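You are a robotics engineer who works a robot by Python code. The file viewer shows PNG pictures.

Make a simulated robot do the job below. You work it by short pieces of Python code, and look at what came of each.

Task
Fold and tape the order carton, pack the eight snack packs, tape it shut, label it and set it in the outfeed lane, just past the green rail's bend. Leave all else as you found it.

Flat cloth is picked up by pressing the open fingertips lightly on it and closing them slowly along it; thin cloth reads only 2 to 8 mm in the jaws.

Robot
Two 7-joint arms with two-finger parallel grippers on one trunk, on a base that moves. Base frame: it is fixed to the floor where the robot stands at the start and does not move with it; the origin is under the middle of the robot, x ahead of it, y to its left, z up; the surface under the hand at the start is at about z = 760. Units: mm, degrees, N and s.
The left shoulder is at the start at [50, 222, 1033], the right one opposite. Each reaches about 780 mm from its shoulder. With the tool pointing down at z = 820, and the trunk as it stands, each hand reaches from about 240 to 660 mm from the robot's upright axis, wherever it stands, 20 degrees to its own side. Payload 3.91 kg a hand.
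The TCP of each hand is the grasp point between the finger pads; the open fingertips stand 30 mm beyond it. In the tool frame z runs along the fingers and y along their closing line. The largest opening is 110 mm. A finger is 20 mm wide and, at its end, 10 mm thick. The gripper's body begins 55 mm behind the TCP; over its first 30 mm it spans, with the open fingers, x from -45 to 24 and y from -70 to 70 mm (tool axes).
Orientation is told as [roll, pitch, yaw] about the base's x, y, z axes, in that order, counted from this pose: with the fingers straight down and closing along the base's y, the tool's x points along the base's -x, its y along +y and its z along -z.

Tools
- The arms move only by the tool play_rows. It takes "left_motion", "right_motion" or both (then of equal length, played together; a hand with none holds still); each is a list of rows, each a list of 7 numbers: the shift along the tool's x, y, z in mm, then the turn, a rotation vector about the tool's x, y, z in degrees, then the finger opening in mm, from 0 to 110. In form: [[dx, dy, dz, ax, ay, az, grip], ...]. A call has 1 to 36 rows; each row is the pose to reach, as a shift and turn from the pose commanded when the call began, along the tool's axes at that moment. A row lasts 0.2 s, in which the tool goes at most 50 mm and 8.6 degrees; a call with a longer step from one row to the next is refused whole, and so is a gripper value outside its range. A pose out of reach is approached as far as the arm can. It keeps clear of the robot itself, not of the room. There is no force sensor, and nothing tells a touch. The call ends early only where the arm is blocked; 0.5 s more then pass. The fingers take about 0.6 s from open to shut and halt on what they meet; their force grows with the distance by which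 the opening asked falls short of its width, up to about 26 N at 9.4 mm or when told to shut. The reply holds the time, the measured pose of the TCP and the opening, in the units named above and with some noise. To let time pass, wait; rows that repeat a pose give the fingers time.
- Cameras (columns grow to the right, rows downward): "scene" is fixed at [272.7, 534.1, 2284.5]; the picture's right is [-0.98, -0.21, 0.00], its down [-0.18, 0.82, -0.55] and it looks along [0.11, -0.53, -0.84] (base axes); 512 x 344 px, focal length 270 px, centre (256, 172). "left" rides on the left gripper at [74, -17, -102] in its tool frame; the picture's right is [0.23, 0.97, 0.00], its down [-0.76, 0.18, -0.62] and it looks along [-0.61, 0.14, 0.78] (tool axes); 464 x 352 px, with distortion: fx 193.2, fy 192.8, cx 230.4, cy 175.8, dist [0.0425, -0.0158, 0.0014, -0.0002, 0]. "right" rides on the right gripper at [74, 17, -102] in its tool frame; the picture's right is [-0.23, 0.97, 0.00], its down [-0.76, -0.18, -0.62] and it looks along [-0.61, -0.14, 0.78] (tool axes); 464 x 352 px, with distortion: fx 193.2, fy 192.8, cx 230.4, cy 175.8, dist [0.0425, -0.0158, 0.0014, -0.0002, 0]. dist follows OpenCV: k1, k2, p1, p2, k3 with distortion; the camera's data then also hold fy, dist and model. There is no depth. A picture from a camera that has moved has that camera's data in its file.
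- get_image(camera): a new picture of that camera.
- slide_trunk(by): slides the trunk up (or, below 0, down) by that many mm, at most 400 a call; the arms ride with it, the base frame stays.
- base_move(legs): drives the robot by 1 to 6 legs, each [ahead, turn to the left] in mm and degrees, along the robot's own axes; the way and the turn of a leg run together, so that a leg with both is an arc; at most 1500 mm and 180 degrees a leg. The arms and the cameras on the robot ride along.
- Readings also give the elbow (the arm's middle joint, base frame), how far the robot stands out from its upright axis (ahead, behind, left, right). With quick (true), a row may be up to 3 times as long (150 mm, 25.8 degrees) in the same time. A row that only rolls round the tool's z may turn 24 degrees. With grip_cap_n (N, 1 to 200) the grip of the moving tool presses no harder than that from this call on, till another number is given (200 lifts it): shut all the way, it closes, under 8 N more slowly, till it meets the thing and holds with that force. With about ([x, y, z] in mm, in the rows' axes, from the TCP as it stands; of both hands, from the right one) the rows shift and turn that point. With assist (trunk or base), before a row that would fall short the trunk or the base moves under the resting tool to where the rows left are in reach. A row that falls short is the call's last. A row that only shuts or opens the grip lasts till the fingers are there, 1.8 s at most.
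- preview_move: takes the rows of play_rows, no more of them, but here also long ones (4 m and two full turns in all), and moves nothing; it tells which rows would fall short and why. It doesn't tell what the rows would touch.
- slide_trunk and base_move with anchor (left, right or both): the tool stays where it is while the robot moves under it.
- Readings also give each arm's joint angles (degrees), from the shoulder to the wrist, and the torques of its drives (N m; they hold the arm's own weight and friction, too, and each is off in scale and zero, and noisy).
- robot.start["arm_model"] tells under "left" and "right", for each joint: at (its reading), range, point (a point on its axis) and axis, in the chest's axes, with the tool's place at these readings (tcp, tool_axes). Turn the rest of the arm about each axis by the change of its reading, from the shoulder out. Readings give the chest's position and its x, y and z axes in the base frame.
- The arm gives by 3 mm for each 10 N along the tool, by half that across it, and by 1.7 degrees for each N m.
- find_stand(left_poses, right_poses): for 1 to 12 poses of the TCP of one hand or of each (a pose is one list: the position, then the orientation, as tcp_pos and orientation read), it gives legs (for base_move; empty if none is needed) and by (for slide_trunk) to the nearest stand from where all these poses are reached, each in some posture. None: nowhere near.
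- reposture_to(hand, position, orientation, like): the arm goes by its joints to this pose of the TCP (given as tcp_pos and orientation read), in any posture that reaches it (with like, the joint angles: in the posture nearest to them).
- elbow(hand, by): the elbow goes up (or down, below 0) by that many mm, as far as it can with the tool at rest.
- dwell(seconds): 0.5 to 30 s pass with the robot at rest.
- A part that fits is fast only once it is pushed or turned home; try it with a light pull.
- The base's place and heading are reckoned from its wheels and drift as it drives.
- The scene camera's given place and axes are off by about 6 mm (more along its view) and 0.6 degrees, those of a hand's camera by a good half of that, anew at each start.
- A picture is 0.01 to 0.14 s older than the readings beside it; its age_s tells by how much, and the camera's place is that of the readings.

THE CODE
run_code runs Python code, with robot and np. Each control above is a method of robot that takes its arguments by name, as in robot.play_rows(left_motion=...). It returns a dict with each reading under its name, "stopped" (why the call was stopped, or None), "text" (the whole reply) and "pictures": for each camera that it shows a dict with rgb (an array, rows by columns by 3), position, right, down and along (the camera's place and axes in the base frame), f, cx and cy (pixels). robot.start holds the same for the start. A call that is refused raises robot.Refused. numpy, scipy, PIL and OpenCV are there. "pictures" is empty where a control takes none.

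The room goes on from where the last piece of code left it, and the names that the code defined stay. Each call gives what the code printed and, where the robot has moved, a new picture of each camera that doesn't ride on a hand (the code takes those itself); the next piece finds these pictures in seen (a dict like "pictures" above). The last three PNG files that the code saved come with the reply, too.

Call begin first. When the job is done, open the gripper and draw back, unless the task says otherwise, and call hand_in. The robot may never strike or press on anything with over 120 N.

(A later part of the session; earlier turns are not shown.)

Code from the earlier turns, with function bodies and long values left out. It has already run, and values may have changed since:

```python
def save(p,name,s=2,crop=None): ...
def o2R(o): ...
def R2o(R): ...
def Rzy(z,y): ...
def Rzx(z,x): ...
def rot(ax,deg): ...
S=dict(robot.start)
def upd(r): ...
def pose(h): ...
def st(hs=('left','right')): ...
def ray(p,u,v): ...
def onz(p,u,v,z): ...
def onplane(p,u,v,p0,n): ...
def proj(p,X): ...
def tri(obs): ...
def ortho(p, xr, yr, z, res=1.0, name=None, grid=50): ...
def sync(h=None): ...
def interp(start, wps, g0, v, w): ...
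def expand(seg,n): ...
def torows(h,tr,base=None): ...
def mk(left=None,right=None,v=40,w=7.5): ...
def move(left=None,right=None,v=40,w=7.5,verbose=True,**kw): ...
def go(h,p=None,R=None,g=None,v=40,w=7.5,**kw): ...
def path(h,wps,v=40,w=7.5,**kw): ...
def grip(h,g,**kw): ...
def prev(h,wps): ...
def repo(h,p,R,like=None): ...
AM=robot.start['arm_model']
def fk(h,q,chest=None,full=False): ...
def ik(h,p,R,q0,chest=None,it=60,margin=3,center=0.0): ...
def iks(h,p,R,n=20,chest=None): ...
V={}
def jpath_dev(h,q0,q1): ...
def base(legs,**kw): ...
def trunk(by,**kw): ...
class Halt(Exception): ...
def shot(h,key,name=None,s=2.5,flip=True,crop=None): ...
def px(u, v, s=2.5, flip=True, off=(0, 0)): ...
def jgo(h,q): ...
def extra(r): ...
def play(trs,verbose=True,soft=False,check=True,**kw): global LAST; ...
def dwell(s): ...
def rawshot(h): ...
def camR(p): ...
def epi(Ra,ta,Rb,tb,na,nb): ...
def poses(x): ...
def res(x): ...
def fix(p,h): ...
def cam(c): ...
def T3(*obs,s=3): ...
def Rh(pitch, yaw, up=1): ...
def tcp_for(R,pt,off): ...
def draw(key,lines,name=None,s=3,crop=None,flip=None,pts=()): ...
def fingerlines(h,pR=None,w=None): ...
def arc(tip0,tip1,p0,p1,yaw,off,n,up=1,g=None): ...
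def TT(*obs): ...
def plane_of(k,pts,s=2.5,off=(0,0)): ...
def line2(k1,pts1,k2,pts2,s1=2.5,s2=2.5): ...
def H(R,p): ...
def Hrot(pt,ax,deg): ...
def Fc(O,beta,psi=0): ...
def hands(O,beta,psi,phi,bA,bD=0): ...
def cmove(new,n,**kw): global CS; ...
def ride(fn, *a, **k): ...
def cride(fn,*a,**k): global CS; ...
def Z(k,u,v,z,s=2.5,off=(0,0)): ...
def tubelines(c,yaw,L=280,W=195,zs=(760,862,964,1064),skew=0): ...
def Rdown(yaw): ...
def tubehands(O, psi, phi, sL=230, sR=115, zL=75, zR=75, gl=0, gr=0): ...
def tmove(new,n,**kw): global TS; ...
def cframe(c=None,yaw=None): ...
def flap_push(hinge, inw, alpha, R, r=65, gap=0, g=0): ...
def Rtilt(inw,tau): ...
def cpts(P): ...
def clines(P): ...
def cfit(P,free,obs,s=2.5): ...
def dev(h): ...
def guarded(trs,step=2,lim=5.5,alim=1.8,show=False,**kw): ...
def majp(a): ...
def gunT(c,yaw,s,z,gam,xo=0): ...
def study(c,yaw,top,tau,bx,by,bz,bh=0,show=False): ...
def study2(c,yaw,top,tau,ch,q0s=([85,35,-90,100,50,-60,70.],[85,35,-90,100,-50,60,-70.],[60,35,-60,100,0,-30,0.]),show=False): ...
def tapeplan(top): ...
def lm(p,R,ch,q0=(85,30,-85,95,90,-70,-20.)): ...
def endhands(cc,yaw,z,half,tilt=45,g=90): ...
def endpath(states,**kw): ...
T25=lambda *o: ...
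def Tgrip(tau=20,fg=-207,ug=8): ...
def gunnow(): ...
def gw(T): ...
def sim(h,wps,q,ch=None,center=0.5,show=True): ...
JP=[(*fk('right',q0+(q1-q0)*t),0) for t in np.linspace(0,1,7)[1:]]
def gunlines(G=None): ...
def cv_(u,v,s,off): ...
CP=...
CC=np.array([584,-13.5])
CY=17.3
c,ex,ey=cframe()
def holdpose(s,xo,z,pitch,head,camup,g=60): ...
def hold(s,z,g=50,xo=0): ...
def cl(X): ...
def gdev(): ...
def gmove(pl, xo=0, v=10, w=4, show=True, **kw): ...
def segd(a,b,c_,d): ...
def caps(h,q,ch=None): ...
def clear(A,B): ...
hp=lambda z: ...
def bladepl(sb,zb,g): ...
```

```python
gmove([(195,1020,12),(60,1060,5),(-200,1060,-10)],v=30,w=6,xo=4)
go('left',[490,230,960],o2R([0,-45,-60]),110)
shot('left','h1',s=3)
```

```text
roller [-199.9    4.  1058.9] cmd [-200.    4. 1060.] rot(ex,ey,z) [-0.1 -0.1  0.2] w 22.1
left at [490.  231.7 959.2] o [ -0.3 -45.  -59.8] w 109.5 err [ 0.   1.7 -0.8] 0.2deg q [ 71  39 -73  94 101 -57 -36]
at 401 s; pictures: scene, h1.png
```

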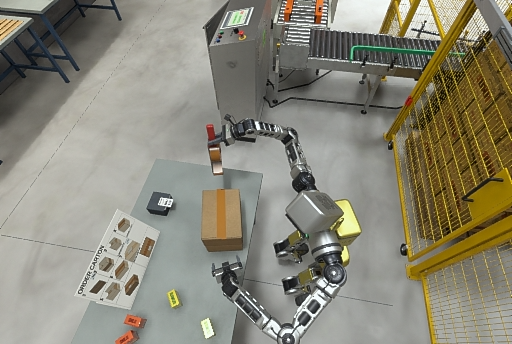

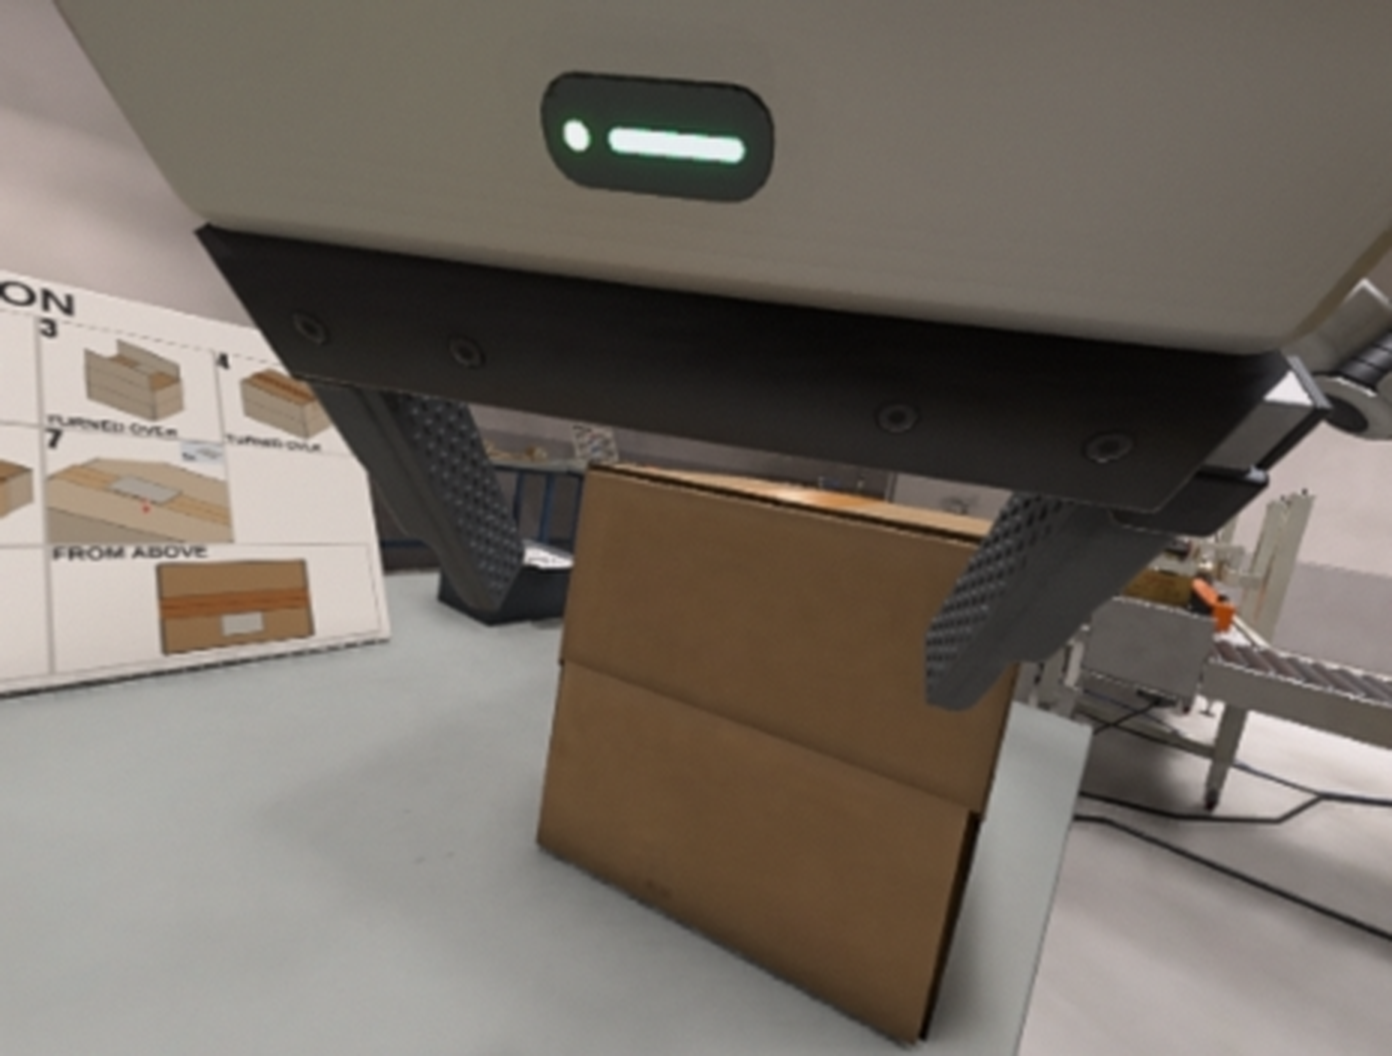

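```python
go('left',[540,150,1060],o2R([0,-15,-70]),110)
shot('left','h1',s=3)
gmove([(-260,1000,-10)],v=30,w=6,xo=4)
shot('scene','sc',s=9,crop=(185,165,265,265))
```

```text
left at [ 540.   151.2 1059.2] o [ -0.3 -14.5 -69.9] w 109.5 err [ 0.   1.2 -0.8] 0.6deg q [ 97   6 -80  64 100 -90 -33]
roller [-260.4    3.7 1001.4] cmd [-260.    4. 1000.] rot(ex,ey,z) [-0.  0.  0.] w 22.1
at 403 s; pictures: scene, h1.png, sc.png
```

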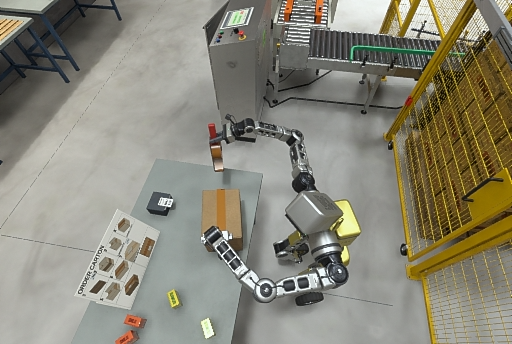

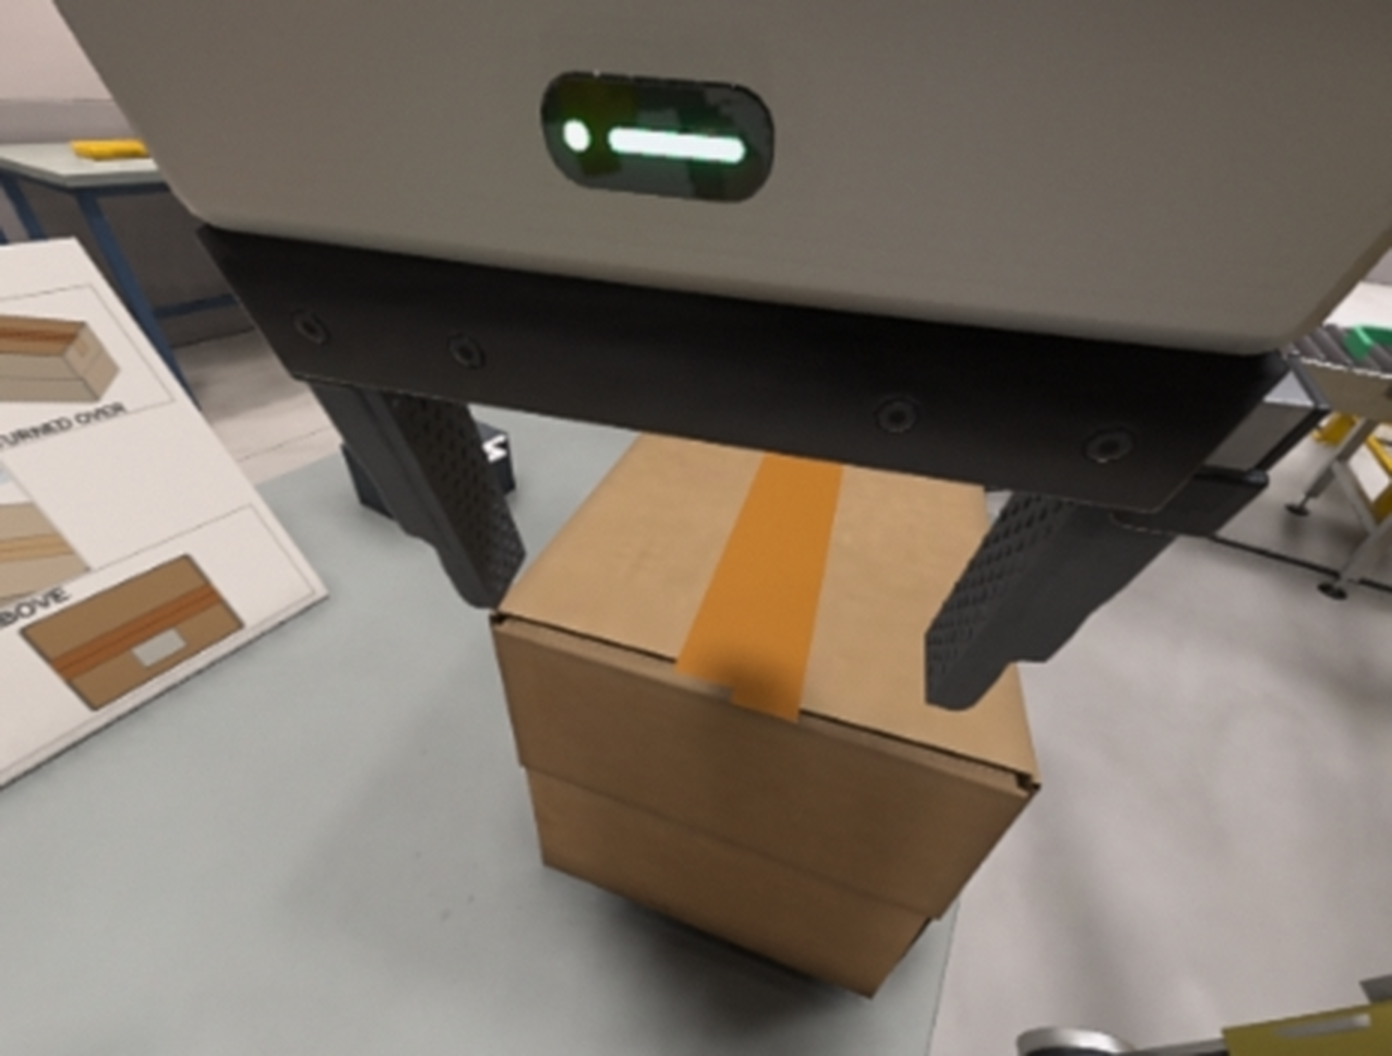

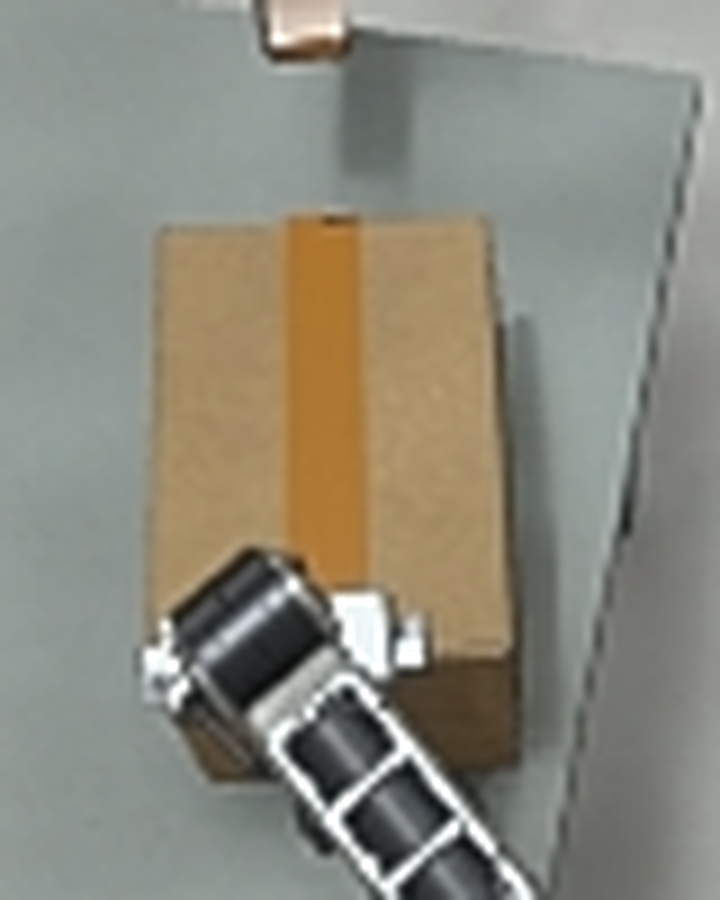

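```python
go('left',[450,300,1060],o2R([0,-30,-50]),110)
gmove([(-290,900,-5)],v=30,w=6,xo=-90)
shot('right','h2',s=3)
```

```text
left at [ 450.1  299.9 1058. ] o [ -0.1 -30.  -49.5] w 109.5 err [ 0.1 -0.1 -2. ] 0.5deg q [ 89  46 -73 100 102 -78 -19]
PREVIEW (rows from 0 of 4): right hand would fall short: row 3, 4 (row 3: joint 7 at its end (1 is at the shoulder); short by 22.0 mm and 1.0 degrees; another posture of the arm reaches the last pose; with assist the robot looks for a place from which the rows are in reach)
Traceback (most recent call last):
  File "code94", line 3, in <module>
    gmove([(-290,900,-5)],v=30,w=6,xo=-90)
    ~~~~~^^^^^^^^^^^^^^^^^^^^^^^^^^^^^^^^^
  File "code81", line 17, in gmove
    play({'right':tr},False,**kw)
    ~~~~^^^^^^^^^^^^^^^^^^^^^^^^^
  File "code16", line 18, in play
    print('PREVIEW (rows from %d of %d):'%(i,n),t);raise Halt()
                                                   ^^^^^^^^^^^^
Halt
at 405 s; pictures: scene
```

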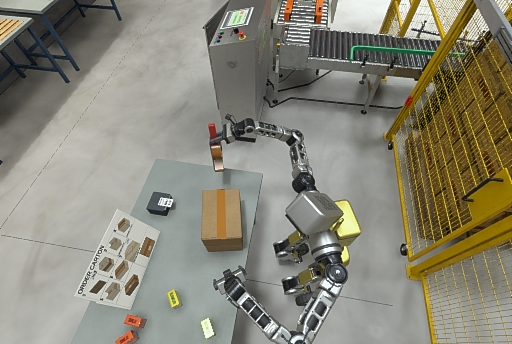

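```python
JPB=[gw(gunT(CC,CY,-200,1050,-10))]+JP[::-1][1:]
path('right',JPB+[([600,-300,1100],o2R([0,-20,50]),0),([590,-350,980],o2R([0,-25,45]),0)],v=35)
shot('right','h2',s=3)
```

```text
right at [ 590.7 -350.5  979.2] o [  0.  -24.7  45. ] w 22.1 err [ 0.7 -0.5 -0.8] 0.3deg q [ 94 104 -91  99 101 -71 -29]
at 412 s; pictures: scene, h2.png
```

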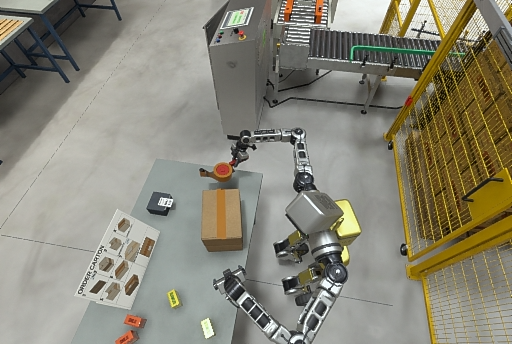

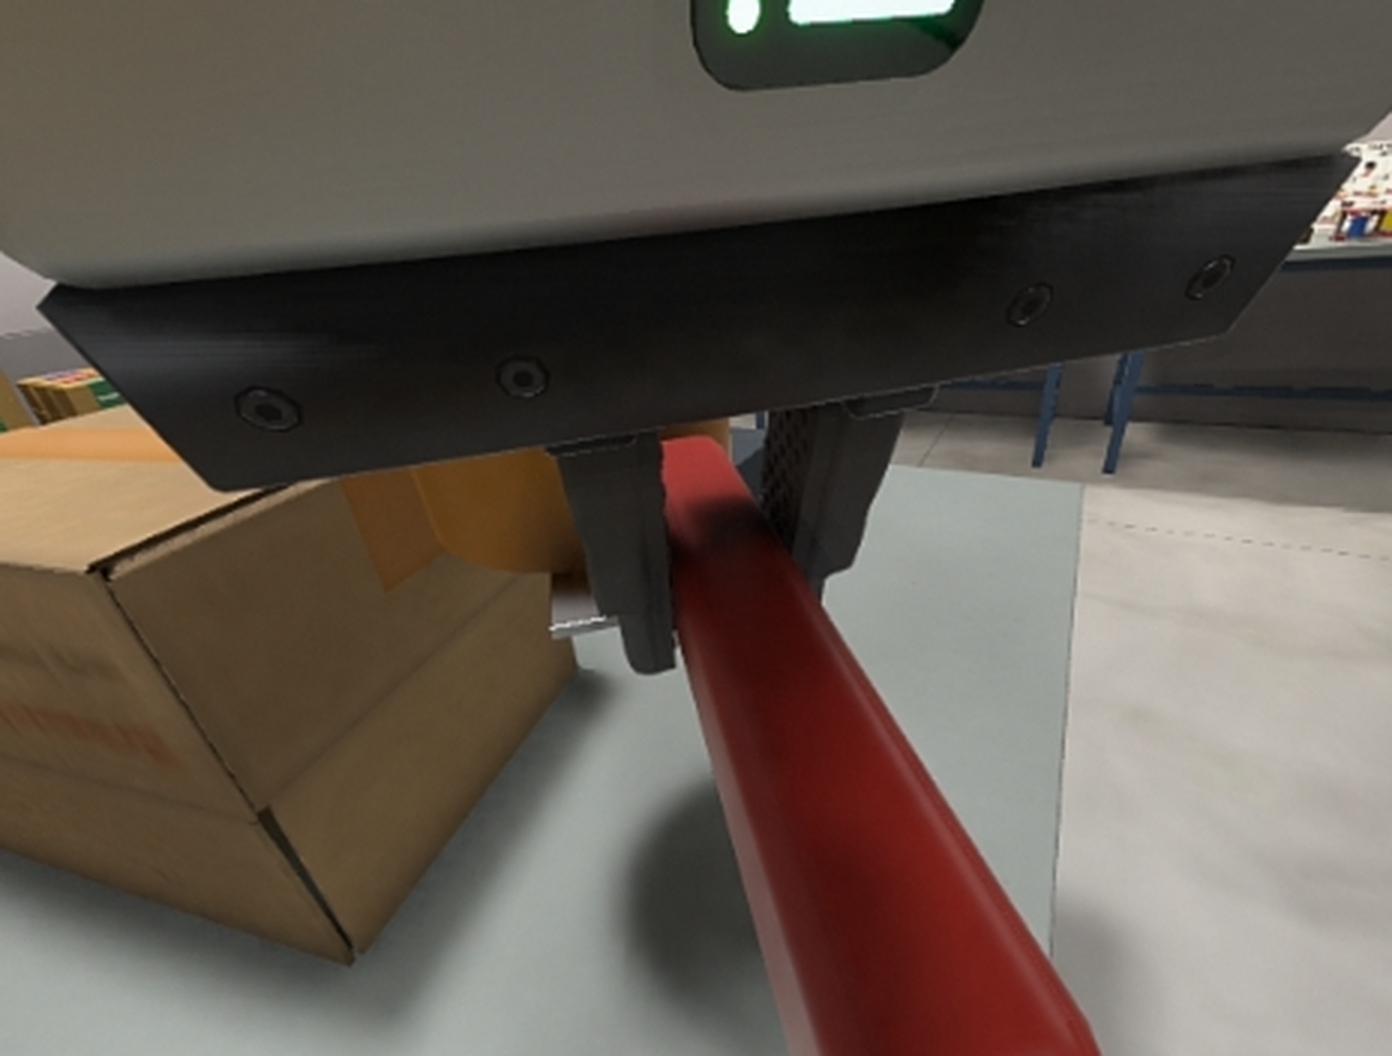

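```python
CP.update(af=90,an=90,L=285,zc=963,skew=0)
CP=cfit(CP,['cx','cy','yaw','skew','L','W'],[('h1','h_fl',505,627),('h1','h_nl',1030,793),('h1','low_fl',521,767),('h1','low_nl',943,918),('h1','foot_fl',544,864),('h1','foot_nl',874,996),('h2','h_nr',110,585),('h2','low_nr',256,820),('h2','foot_nr',358,955),('h2','foot_fr',579,668)],s=3)
CC=np.array([CP['cx'],CP['cy']]);CY=CP['yaw'];c,ex,ey=cframe()
print('tape edges',cl(Z('h1',675,672,967.5,3)),cl(Z('h1',798,722,967.5,3)),cl(Z('h1',763,457,967.5,3)),cl(Z('h1',842,467,967.5,3)))
print('tab end',cl(onplane(V['h2'],*px(385,593,3),c-ey*142.5,ey)))
```

```text
{'cx': 583.8, 'cy': -19.0, 'yaw': 16.4, 'skew': -1.4, 'L': 281.7, 'W': 201.6} res [1.5 0.2 1.1 0.6 0.8 1.3 2.4 2.  3.4 0.6]
tape edges [139.2  24.9 967.5] [145.3 -22.4 967.5] [-32.7  26.3 967.5] [-39.4 -20.5 967.5]
tab end [-142.5  -22.6  907.6]
at 412 s; pictures: none, as the robot has not moved
```

```python
path('right',[([600,-300,1100],o2R([0,-20,50]),0)]+JP[1:]+[gw(gunT(CC,CY,s,z,g,3)) for s,z,g in[(-200,1040,-10),(-200,960,-20),(-175,915,-25)]],v=35)
hp=lambda z:holdpose(25,-66,z,13,-18,0,100)
path('left',[([390,120,1020],o2R([0,-60,-20]),100),(hp(1000)[0]-ex*30,hp(1000)[1],100),hp(980)],v=30)
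r=upd(robot.elbow(hand='left',by=float(930-S['left_elbow'][2])));print(S['left_elbow'])
guarded({'left':[hp(z) for z in(972,967,963,960)]},step=1,lim=10,alim=2.2,show=True)
for s in(-160,-153,-147): gmove([(s,915,-25)],xo=3)
```

```text
right at [ 660.  -299.9 1088.8] o [-53.5  58.5 147.3] w 22.1 err [-1.4  0.1 -0.3] 0.2deg q [  87  109  -86  112   91  -19 -153]
left at [487.  -11.2 995.2] o [ -0.8 -76.9  -0.4] w 99.8 err [ 0.5  1.7 -1.3] 0.5deg q [ 64  -6 -93 107 -12 -89  83]
[227.9, 253.8, 935.5]
0 {'left': ([0.9, 2.1, -1.3], [-0.1, 0.1, 0.1])}
1 {'left': ([0.2, 3.0, 1.3], [-0.1, -0.1, 0.2])}
2 {'left': ([0.6, 0.8, 5.5], [-0.2, -0.9, 0.0])}
3 {'left': ([-0.1, 0.3, 7.4], [-0.2, -1.6, 0.1])}
done {'left': ([-0.1, 0.3, 7.4], [-0.2, -1.6, 0.1])}
roller [-160.6    2.2  914.1] cmd [-160.    3.  915.] rot(ex,ey,z) [-0.3 -0.1 -0. ] w 22.1
roller [-157.5    3.   913.9] cmd [-153.    3.  915.] rot(ex,ey,z) [-0.8 -0.1 -0.2] w 22.1
roller [-154.8    2.   911.3] cmd [-147.    3.  915.] rot(ex,ey,z) [-1.4 -0.1 -0.4] w 22.0
at 429 s; pictures: scene
```

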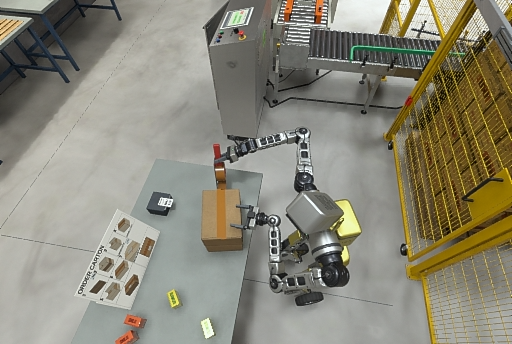

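```python
gmove([(-147,960,-23)],v=7,xo=3)
gmove([(-147,968,-22),(-144,974,-20),(-138,977,-18),(-115,976.5,-12)],v=4,xo=3)
gmove([(-20,976.5,0),(60,976.5,15),(105,976,30),(132,975.5,42)],v=10,xo=3)
for q in[(139,975.5,45),(143,975,46),(146,973,47),(148,970,48),(148,966,49),(147,961,50)]: gmove([q],v=3,xo=3)
```

```text
roller [-153.2    1.3  957.4] cmd [-147.    3.  960.] rot(ex,ey,z) [-1.   0.3 -0.4] w 22.1
roller [-112.8    2.6  977.4] cmd [-115.     3.   976.5] rot(ex,ey,z) [ 0.5 -0.1 -0. ] w 21.8
roller [128.2   3.2 979.1] cmd [132.    3.  975.5] rot(ex,ey,z) [-1.1 -0.4 -0.1] w 21.8
roller [134.5   2.7 978.6] cmd [139.    3.  975.5] rot(ex,ey,z) [-1.2  0.  -0. ] w 21.8
roller [141.7   1.9 977.5] cmd [143.   3. 975.] rot(ex,ey,z) [-0.9 -0.2  0.1] w 21.8
roller [148.1   2.  971.4] cmd [146.   3. 973.] rot(ex,ey,z) [0.5 0.  0.1] w 21.8
roller [152.    2.2 966.5] cmd [148.   3. 970.] rot(ex,ey,z) [1.1 0.2 0.1] w 21.8
roller [152.7   2.6 963.9] cmd [148.   3. 966.] rot(ex,ey,z) [1.3 0.  0.1] w 21.8
roller [152.4   3.  956.9] cmd [147.   3. 961.] rot(ex,ey,z) [ 1.3 -0.3 -0.1] w 21.8
at 445 s; pictures: scene
```

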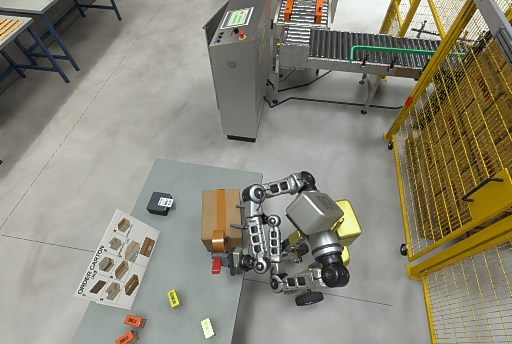

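```python
for q in[(145,955,52),(144,947,53),(144,938,54),(144,928,54),(144,918,54),(144,912,54)]: gmove([q],v=5,xo=3)
print(dev('left'),S['right_joint angles'])
shot('scene','sc',s=9,crop=(185,195,285,295))
```

```text
roller [150.4   2.1 951.7] cmd [145.   3. 955.] rot(ex,ey,z) [1.4 0.  0.1] w 21.8
roller [150.1   2.8 942. ] cmd [144.   3. 947.] rot(ex,ey,z) [ 1.4 -0.2  0.2] w 22.2
roller [150.2   1.3 933.9] cmd [144.   3. 938.] rot(ex,ey,z) [ 1.3 -0.1  0.2] w 22.2
roller [148.9   2.8 924.1] cmd [144.   3. 928.] rot(ex,ey,z) [ 1.6 -0.   0.3] w 22.3
roller [149.2   2.5 913.8] cmd [144.   3. 918.] rot(ex,ey,z) [ 1.3 -0.1  0.1] w 22.3
roller [148.9   1.5 907.4] cmd [144.   3. 912.] rot(ex,ey,z) [ 1.3 -0.1  0.1] w 22.3
(array([-2.4,  0.9,  7.6]), array([-0.2, -1.6,  0.1])) [108.2, -16.5, -115.3, 83.9, 44.8, -104.5, -112.3]
at 450 s; pictures: scene, sc.png
```

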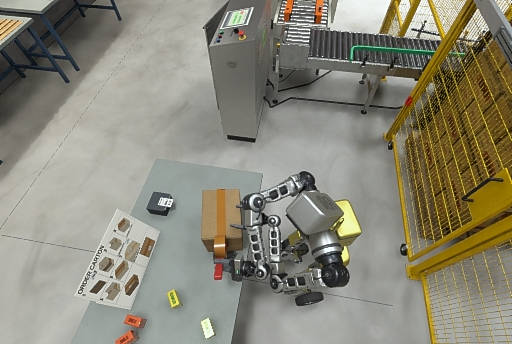

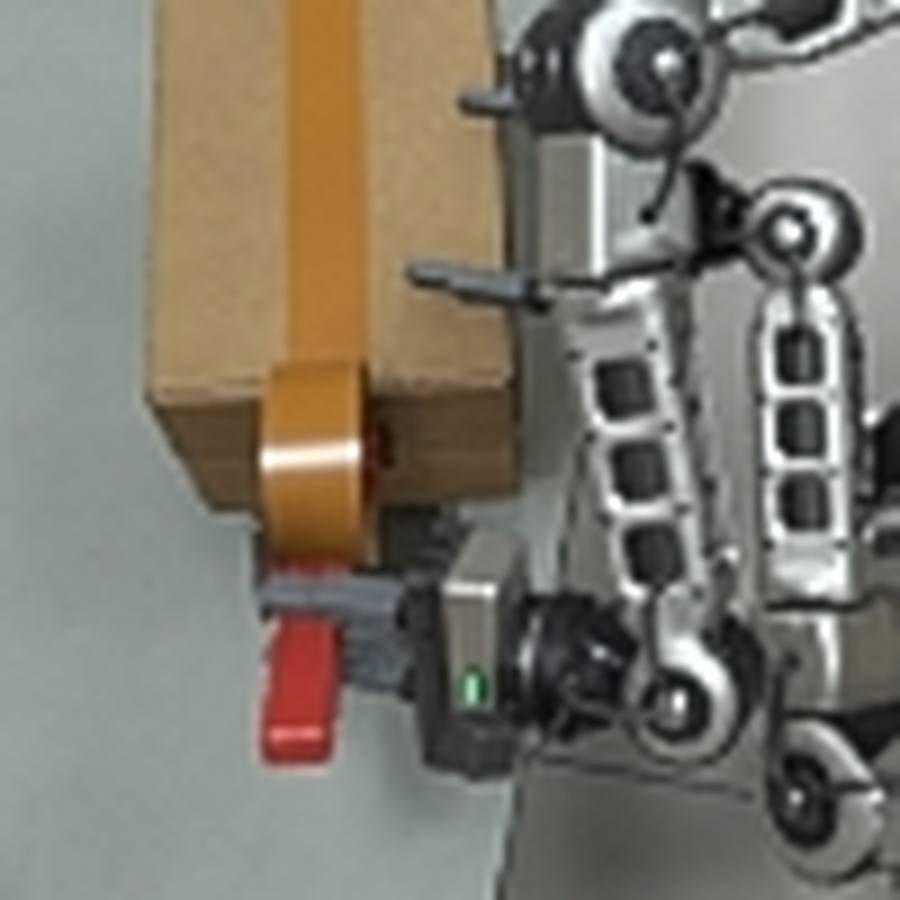

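```python
gmove([(155,910,54)],v=5,xo=3)
path('left',[hp(980),(hp(985)[0]-ex*75,None,None)],v=15)
path('left',[([370,90,930],o2R([0,-62,-15]),110),([430,200,885],o2R([0,-65,-15]),110)],v=25)
shot('left','h1',s=3)
```

```text
roller [155.6   4.3 909.4] cmd [155.   3. 910.] rot(ex,ey,z) [-0.1  0.2  0.1] w 22.3
left at [ 414.8  -32.5 1001.5] o [ -0.6 -76.9  -0.8] w 99.8 err [0.3 1.6 0. ] 0.3deg q [ 39 -10 -87 116 -32 -94  61]
left at [430.1 200.1 882.9] o [  0.3 -64.9 -15.4] w 108.5 err [ 0.1  0.1 -2.1] 0.2deg q [ 40  45 -75 125  -3 -44  60]
at 457 s; pictures: scene, h1.png
```

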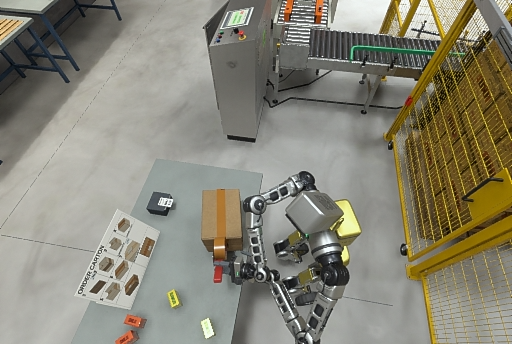

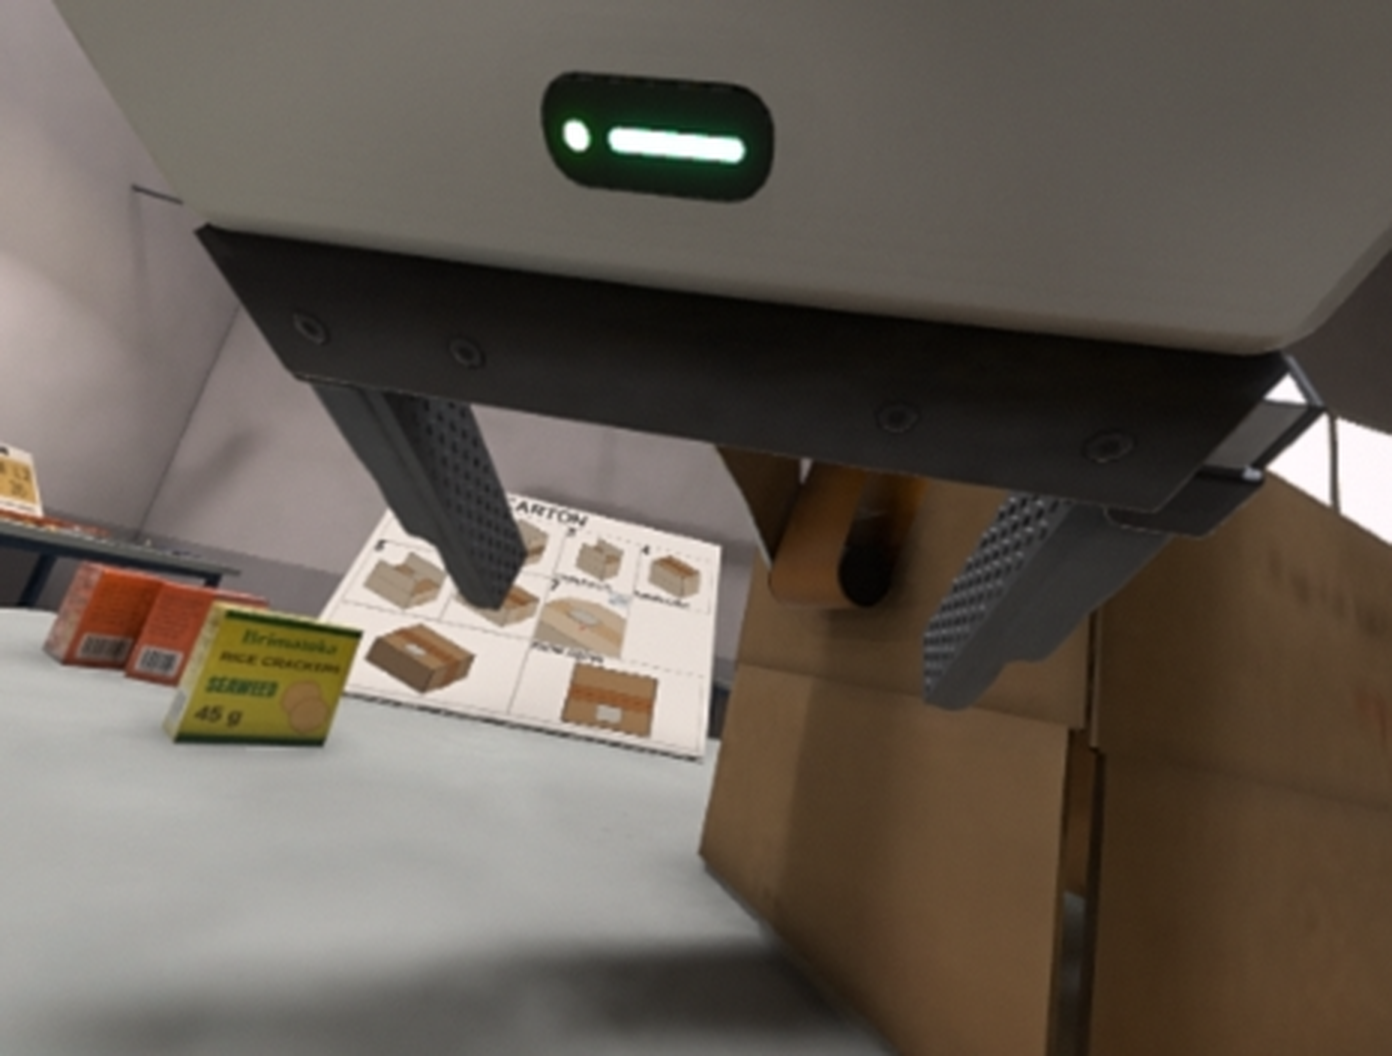

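```python
ims=[]
def peek(h='left',crop=(220,130,340,230),s=4.5):
    V['pk']=cam(h);ims.append(draw('pk',[],None,s,crop))
def sheet(name='m.png',cols=3):
    n=len(ims);L=ims+[np.zeros_like(ims[0])]*((-n)%cols);save(np.vstack([np.hstack(L[i:i+cols]) for i in range(0,len(L),cols)]),name,1);ims.clear()
peek()
for q in[(164,902,50),(164,900,38),(165,902,28),(166,906,20),(185,900,20)]:
    gmove([q],v=5,xo=3);peek()
sheet()
```

```text
roller [162.9   3.2 902. ] cmd [164.   3. 902.] rot(ex,ey,z) [-0.1  0.1  0.2] w 22.3
roller [164.9   2.5 900.3] cmd [164.   3. 900.] rot(ex,ey,z) [-0.1  0.2 -0.1] w 22.1
roller [164.8   3.1 903.1] cmd [165.   3. 902.] rot(ex,ey,z) [-0.3 -0.2  0.1] w 22.0
roller [165.7   2.  907.3] cmd [166.   3. 906.] rot(ex,ey,z) [-0.1  0.  -0.2] w 22.0
roller [184.9   2.  899.8] cmd [185.   3. 900.] rot(ex,ey,z) [-0.3  0.  -0.1] w 22.0
at 463 s; pictures: scene, m.png
```

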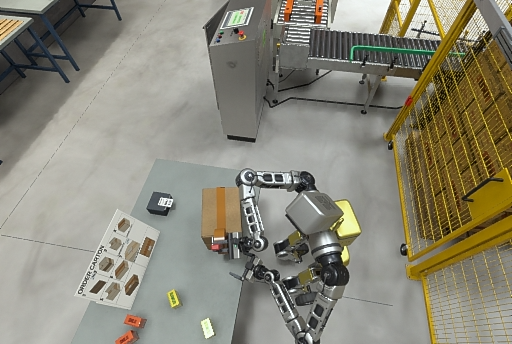

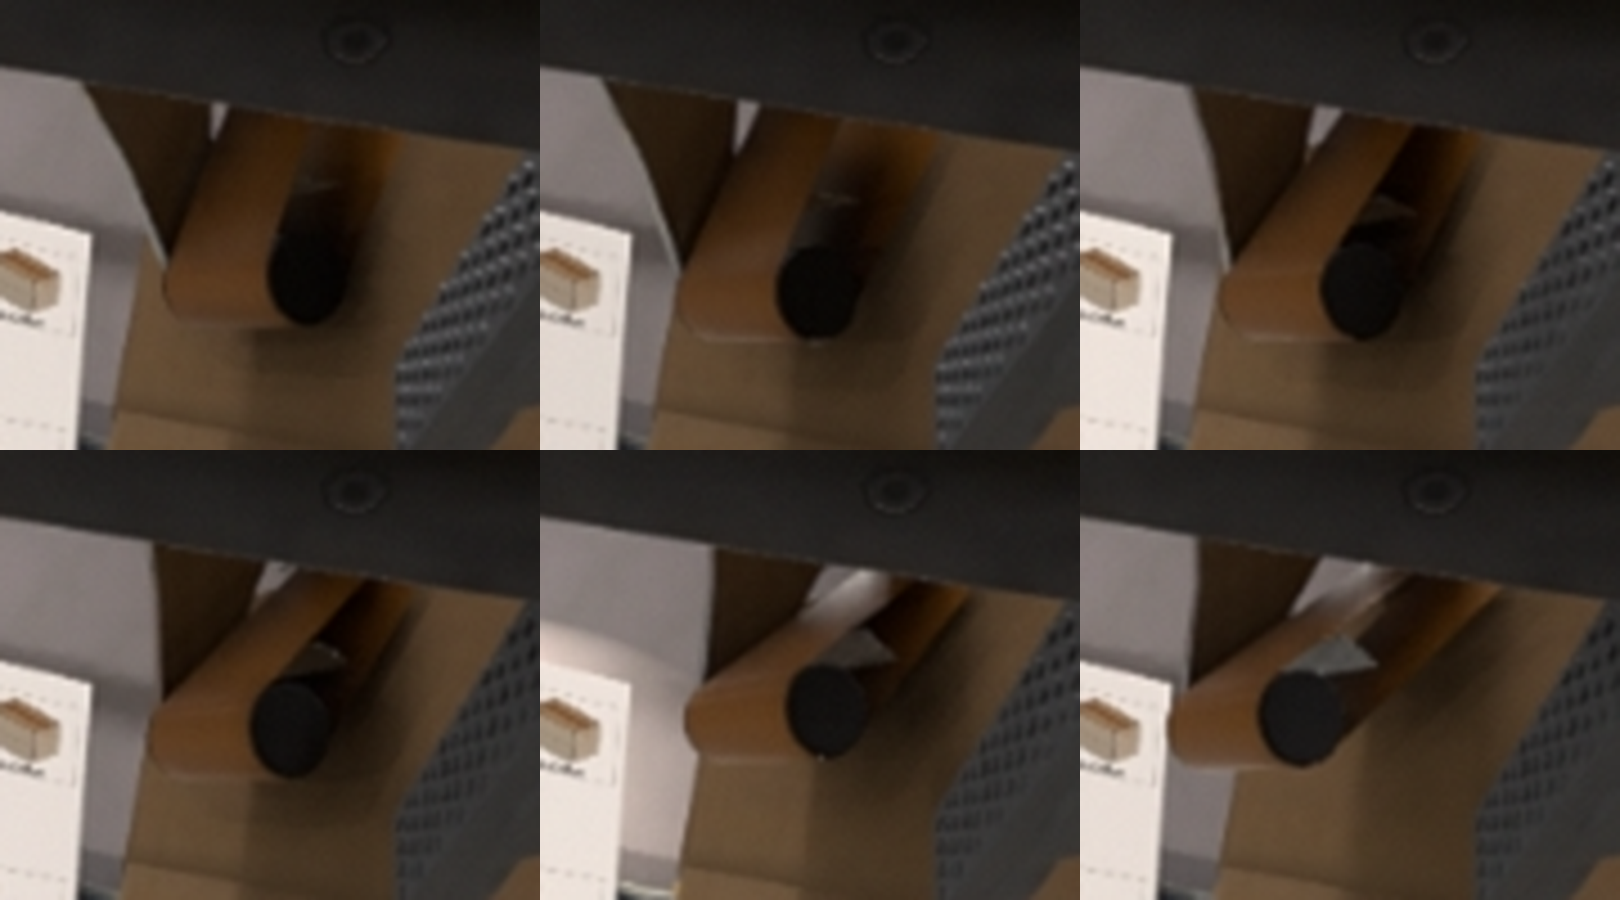

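```python
go('left',[410,200,900],o2R([0,-78,-15]),110)
shot('left','h1',s=3);draw('h1',gunlines()+clines(CP),'h1b.png',5,(200,130,400,290));
```

```text
left at [410.3 201.  899.2] o [ -0.3 -77.8 -14.2] w 108.5 err [ 0.3  1.  -0.8] 0.5deg q [ 26  47 -68 127 -28 -36  72]
at 465 s; pictures: scene, h1.png, h1b.png
```

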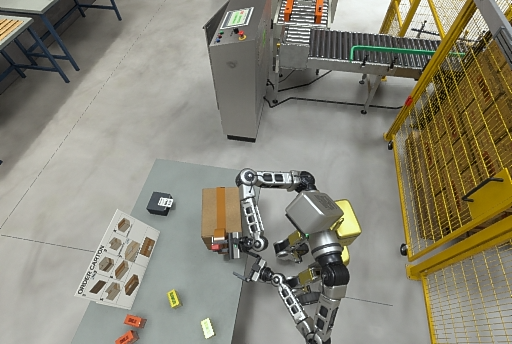

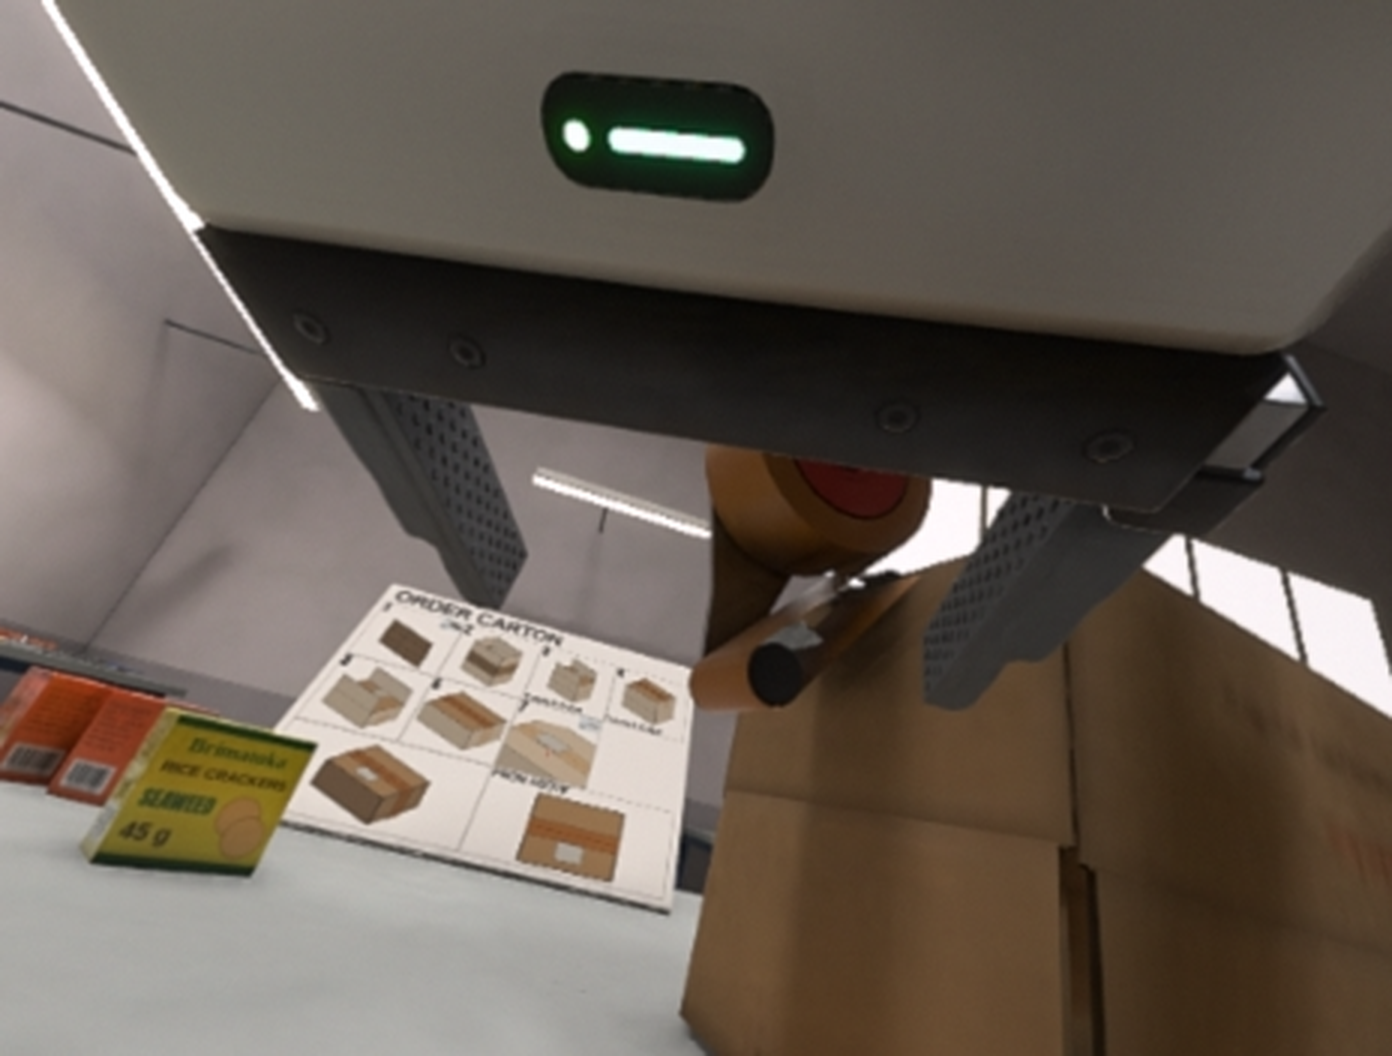

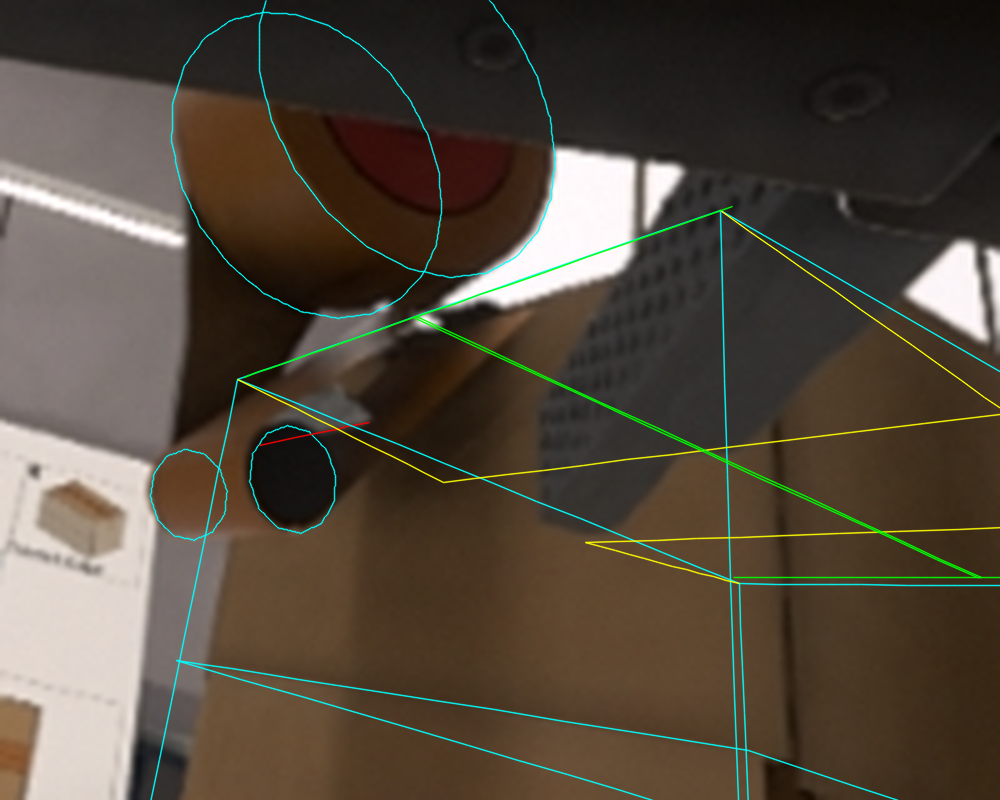

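```python
pt,Rt=pose('left');pc=V['h1']
CAMT={'left':(Rt.T@(pc['position']-pt),Rt.T@camR(pc))}
def fakecam(h,p,R):
    t,Rc=CAMT[h];d={k:v for k,v in V['h1'].items() if k in('f','fy','cx','cy','dist','rgb')};Rc=R@Rc
    d.update(position=np.array(p)+R@t,right=Rc[:,0],down=Rc[:,1],along=Rc[:,2]);return d
V['old']=fakecam('left',[430.1,200.1,882.9],o2R([0.3,-64.9,-15.4]))
P1=cfit(CP,['cx','cy','yaw'],[('old','low_fl',739,662),('old','low_nl',1088,730),('old','foot_fl',701,852)],s=3)
print('before',cl((cpts(P1)['low_fl']+cpts(P1)['low_nl'])/2))
P2=cfit(CP,['cx','cy','yaw'],[('h1','low_fl',722,791),('h1','low_nl',1072,848),('h1','foot_fl',682,1014)],s=3)
print('now',cl((cpts(P2)['low_fl']+cpts(P2)['low_nl'])/2))
draw('h1',gunlines()[:4],'h1b.png',10,(215,160,330,250));
```

```text
{'cx': 600.8, 'cy': -26.2, 'yaw': 18.4} res [0.8 0.4 0.6]
before [129.2   9.4 863. ]
{'cx': 602.1, 'cy': -33.8, 'yaw': 18.1} res [0.2 1.4 1.1]
now [121.5   9.1 863. ]
at 465 s; pictures: h1b.png
```

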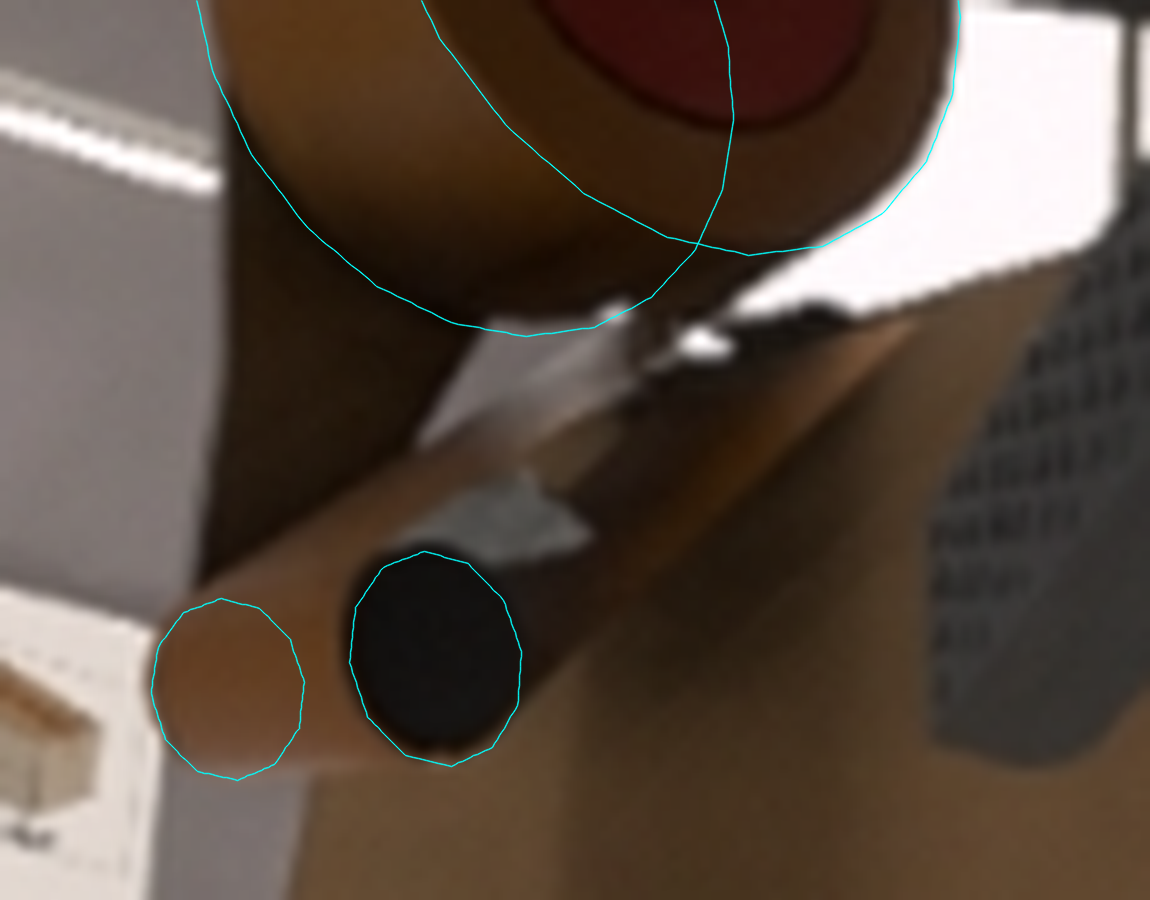

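```python
def marg(h,T,q0,ch):
    rg=np.array(AM[h]['range']);q,ep,er=ik(h,T[0],T[1],q0,ch,center=0.5,it=35)
    return (min((q-rg[:,0]).min(),(rg[:,1]-q).min()) if ep<3 and er<1.5 else -ep-er),q
cc=c[:2]-ey[:2]*17
for bx,bh,bz in [(0,23,1135),(0,30,1135),(0,38,1135),(-50,23,1135),(-50,30,1135),(60,30,1135),(60,38,1135),(60,45,1135),(0,30,1060),(0,38,1060)]:
    ch=(np.array([57+(bx-57)*np.cos(np.radians(23)),(bx-57)*np.sin(np.radians(23)),bz]),rot([0,0,1],bh));out=[];q=np.array(S['right_joint angles'])
    for s,z,g in [(153,910,75),(153,960,72),(141,979,60),(100,979,40)]:
        m,q=marg('right',gw(gunT(cc,CY,s,z,g)),q,ch);out.append(round(m))
    p,R,_=holdpose(70,-66,967,13,-22,0)
    print(bx,bh,bz,out,round(marg('left',(p,R),[45,0,-85,110,-20,-85,70],ch)[0]))
```

```text
0 23 1135 [-29, 3, 7, 6] 29
0 30 1135 [4, 8, 8, 10] 22
0 38 1135 [9, 7, 6, 9] 15
-50 23 1135 [-57, -40, 9, 16] 29
-50 30 1135 [3, 8, 14, 15] 21
60 30 1135 [3, 3, 4, 7] 22
60 38 1135 [3, 3, 4, 7] 16
60 45 1135 [3, 3, 4, 5] 11
0 30 1060 [4, 8, 12, 14] 19
0 38 1060 [9, 8, 9, 11] 12
at 465 s; pictures: none, as the robot has not moved
```

```python
gmove([(185,925,45)],v=10,xo=3)
go('left',[380,280,920],o2R([0,-55,-25]),110)
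base([[-55,0],[0,14]],anchor='right')
print(gdev());st()
go('left',[420,230,880],o2R([0,-55,-35]),110)
shot('left','h1',s=3)
```

```text
roller [186.3   1.6 925.4] cmd [185.   3. 925.] rot(ex,ey,z) [ 0.2  0.2 -0.2] w 22.0
left at [381.6 280.9 920.1] o [  0.  -55.  -25.1] w 108.5 err [1.6 0.9 0.1] 0.1deg q [ 66  69 -90 131  39 -28  36]
base [8.5, -19.4, 36.3] None [7.0, -20.5, 1142.5]
roller [183.8   3.3 926.6] cmd [183.8   3.3 926.6] rot(ex,ey,z) [0. 0. 0.] w 22.0
left [256.3, 330.8, 918.9] [-0.1, -54.8, -11.1] w 108.5 q [65.3, 69.0, -89.7, 131.0, 39.4, -28.2, 35.4]
right [492.7, 275.0, 1095.4] [71.2, 41.6, -101.0] w 22.0 q [111.0, 0.1, -115.7, 85.8, 45.9, -103.1, -109.6]
left at [420.3 229.2 879.6] o [ -0.1 -55.1 -34.9] w 108.5 err [ 0.3 -0.8 -0.4] 0.1deg q [  81   28 -108   94   88  -14   -8]
at 474 s; pictures: scene, h1.png
```

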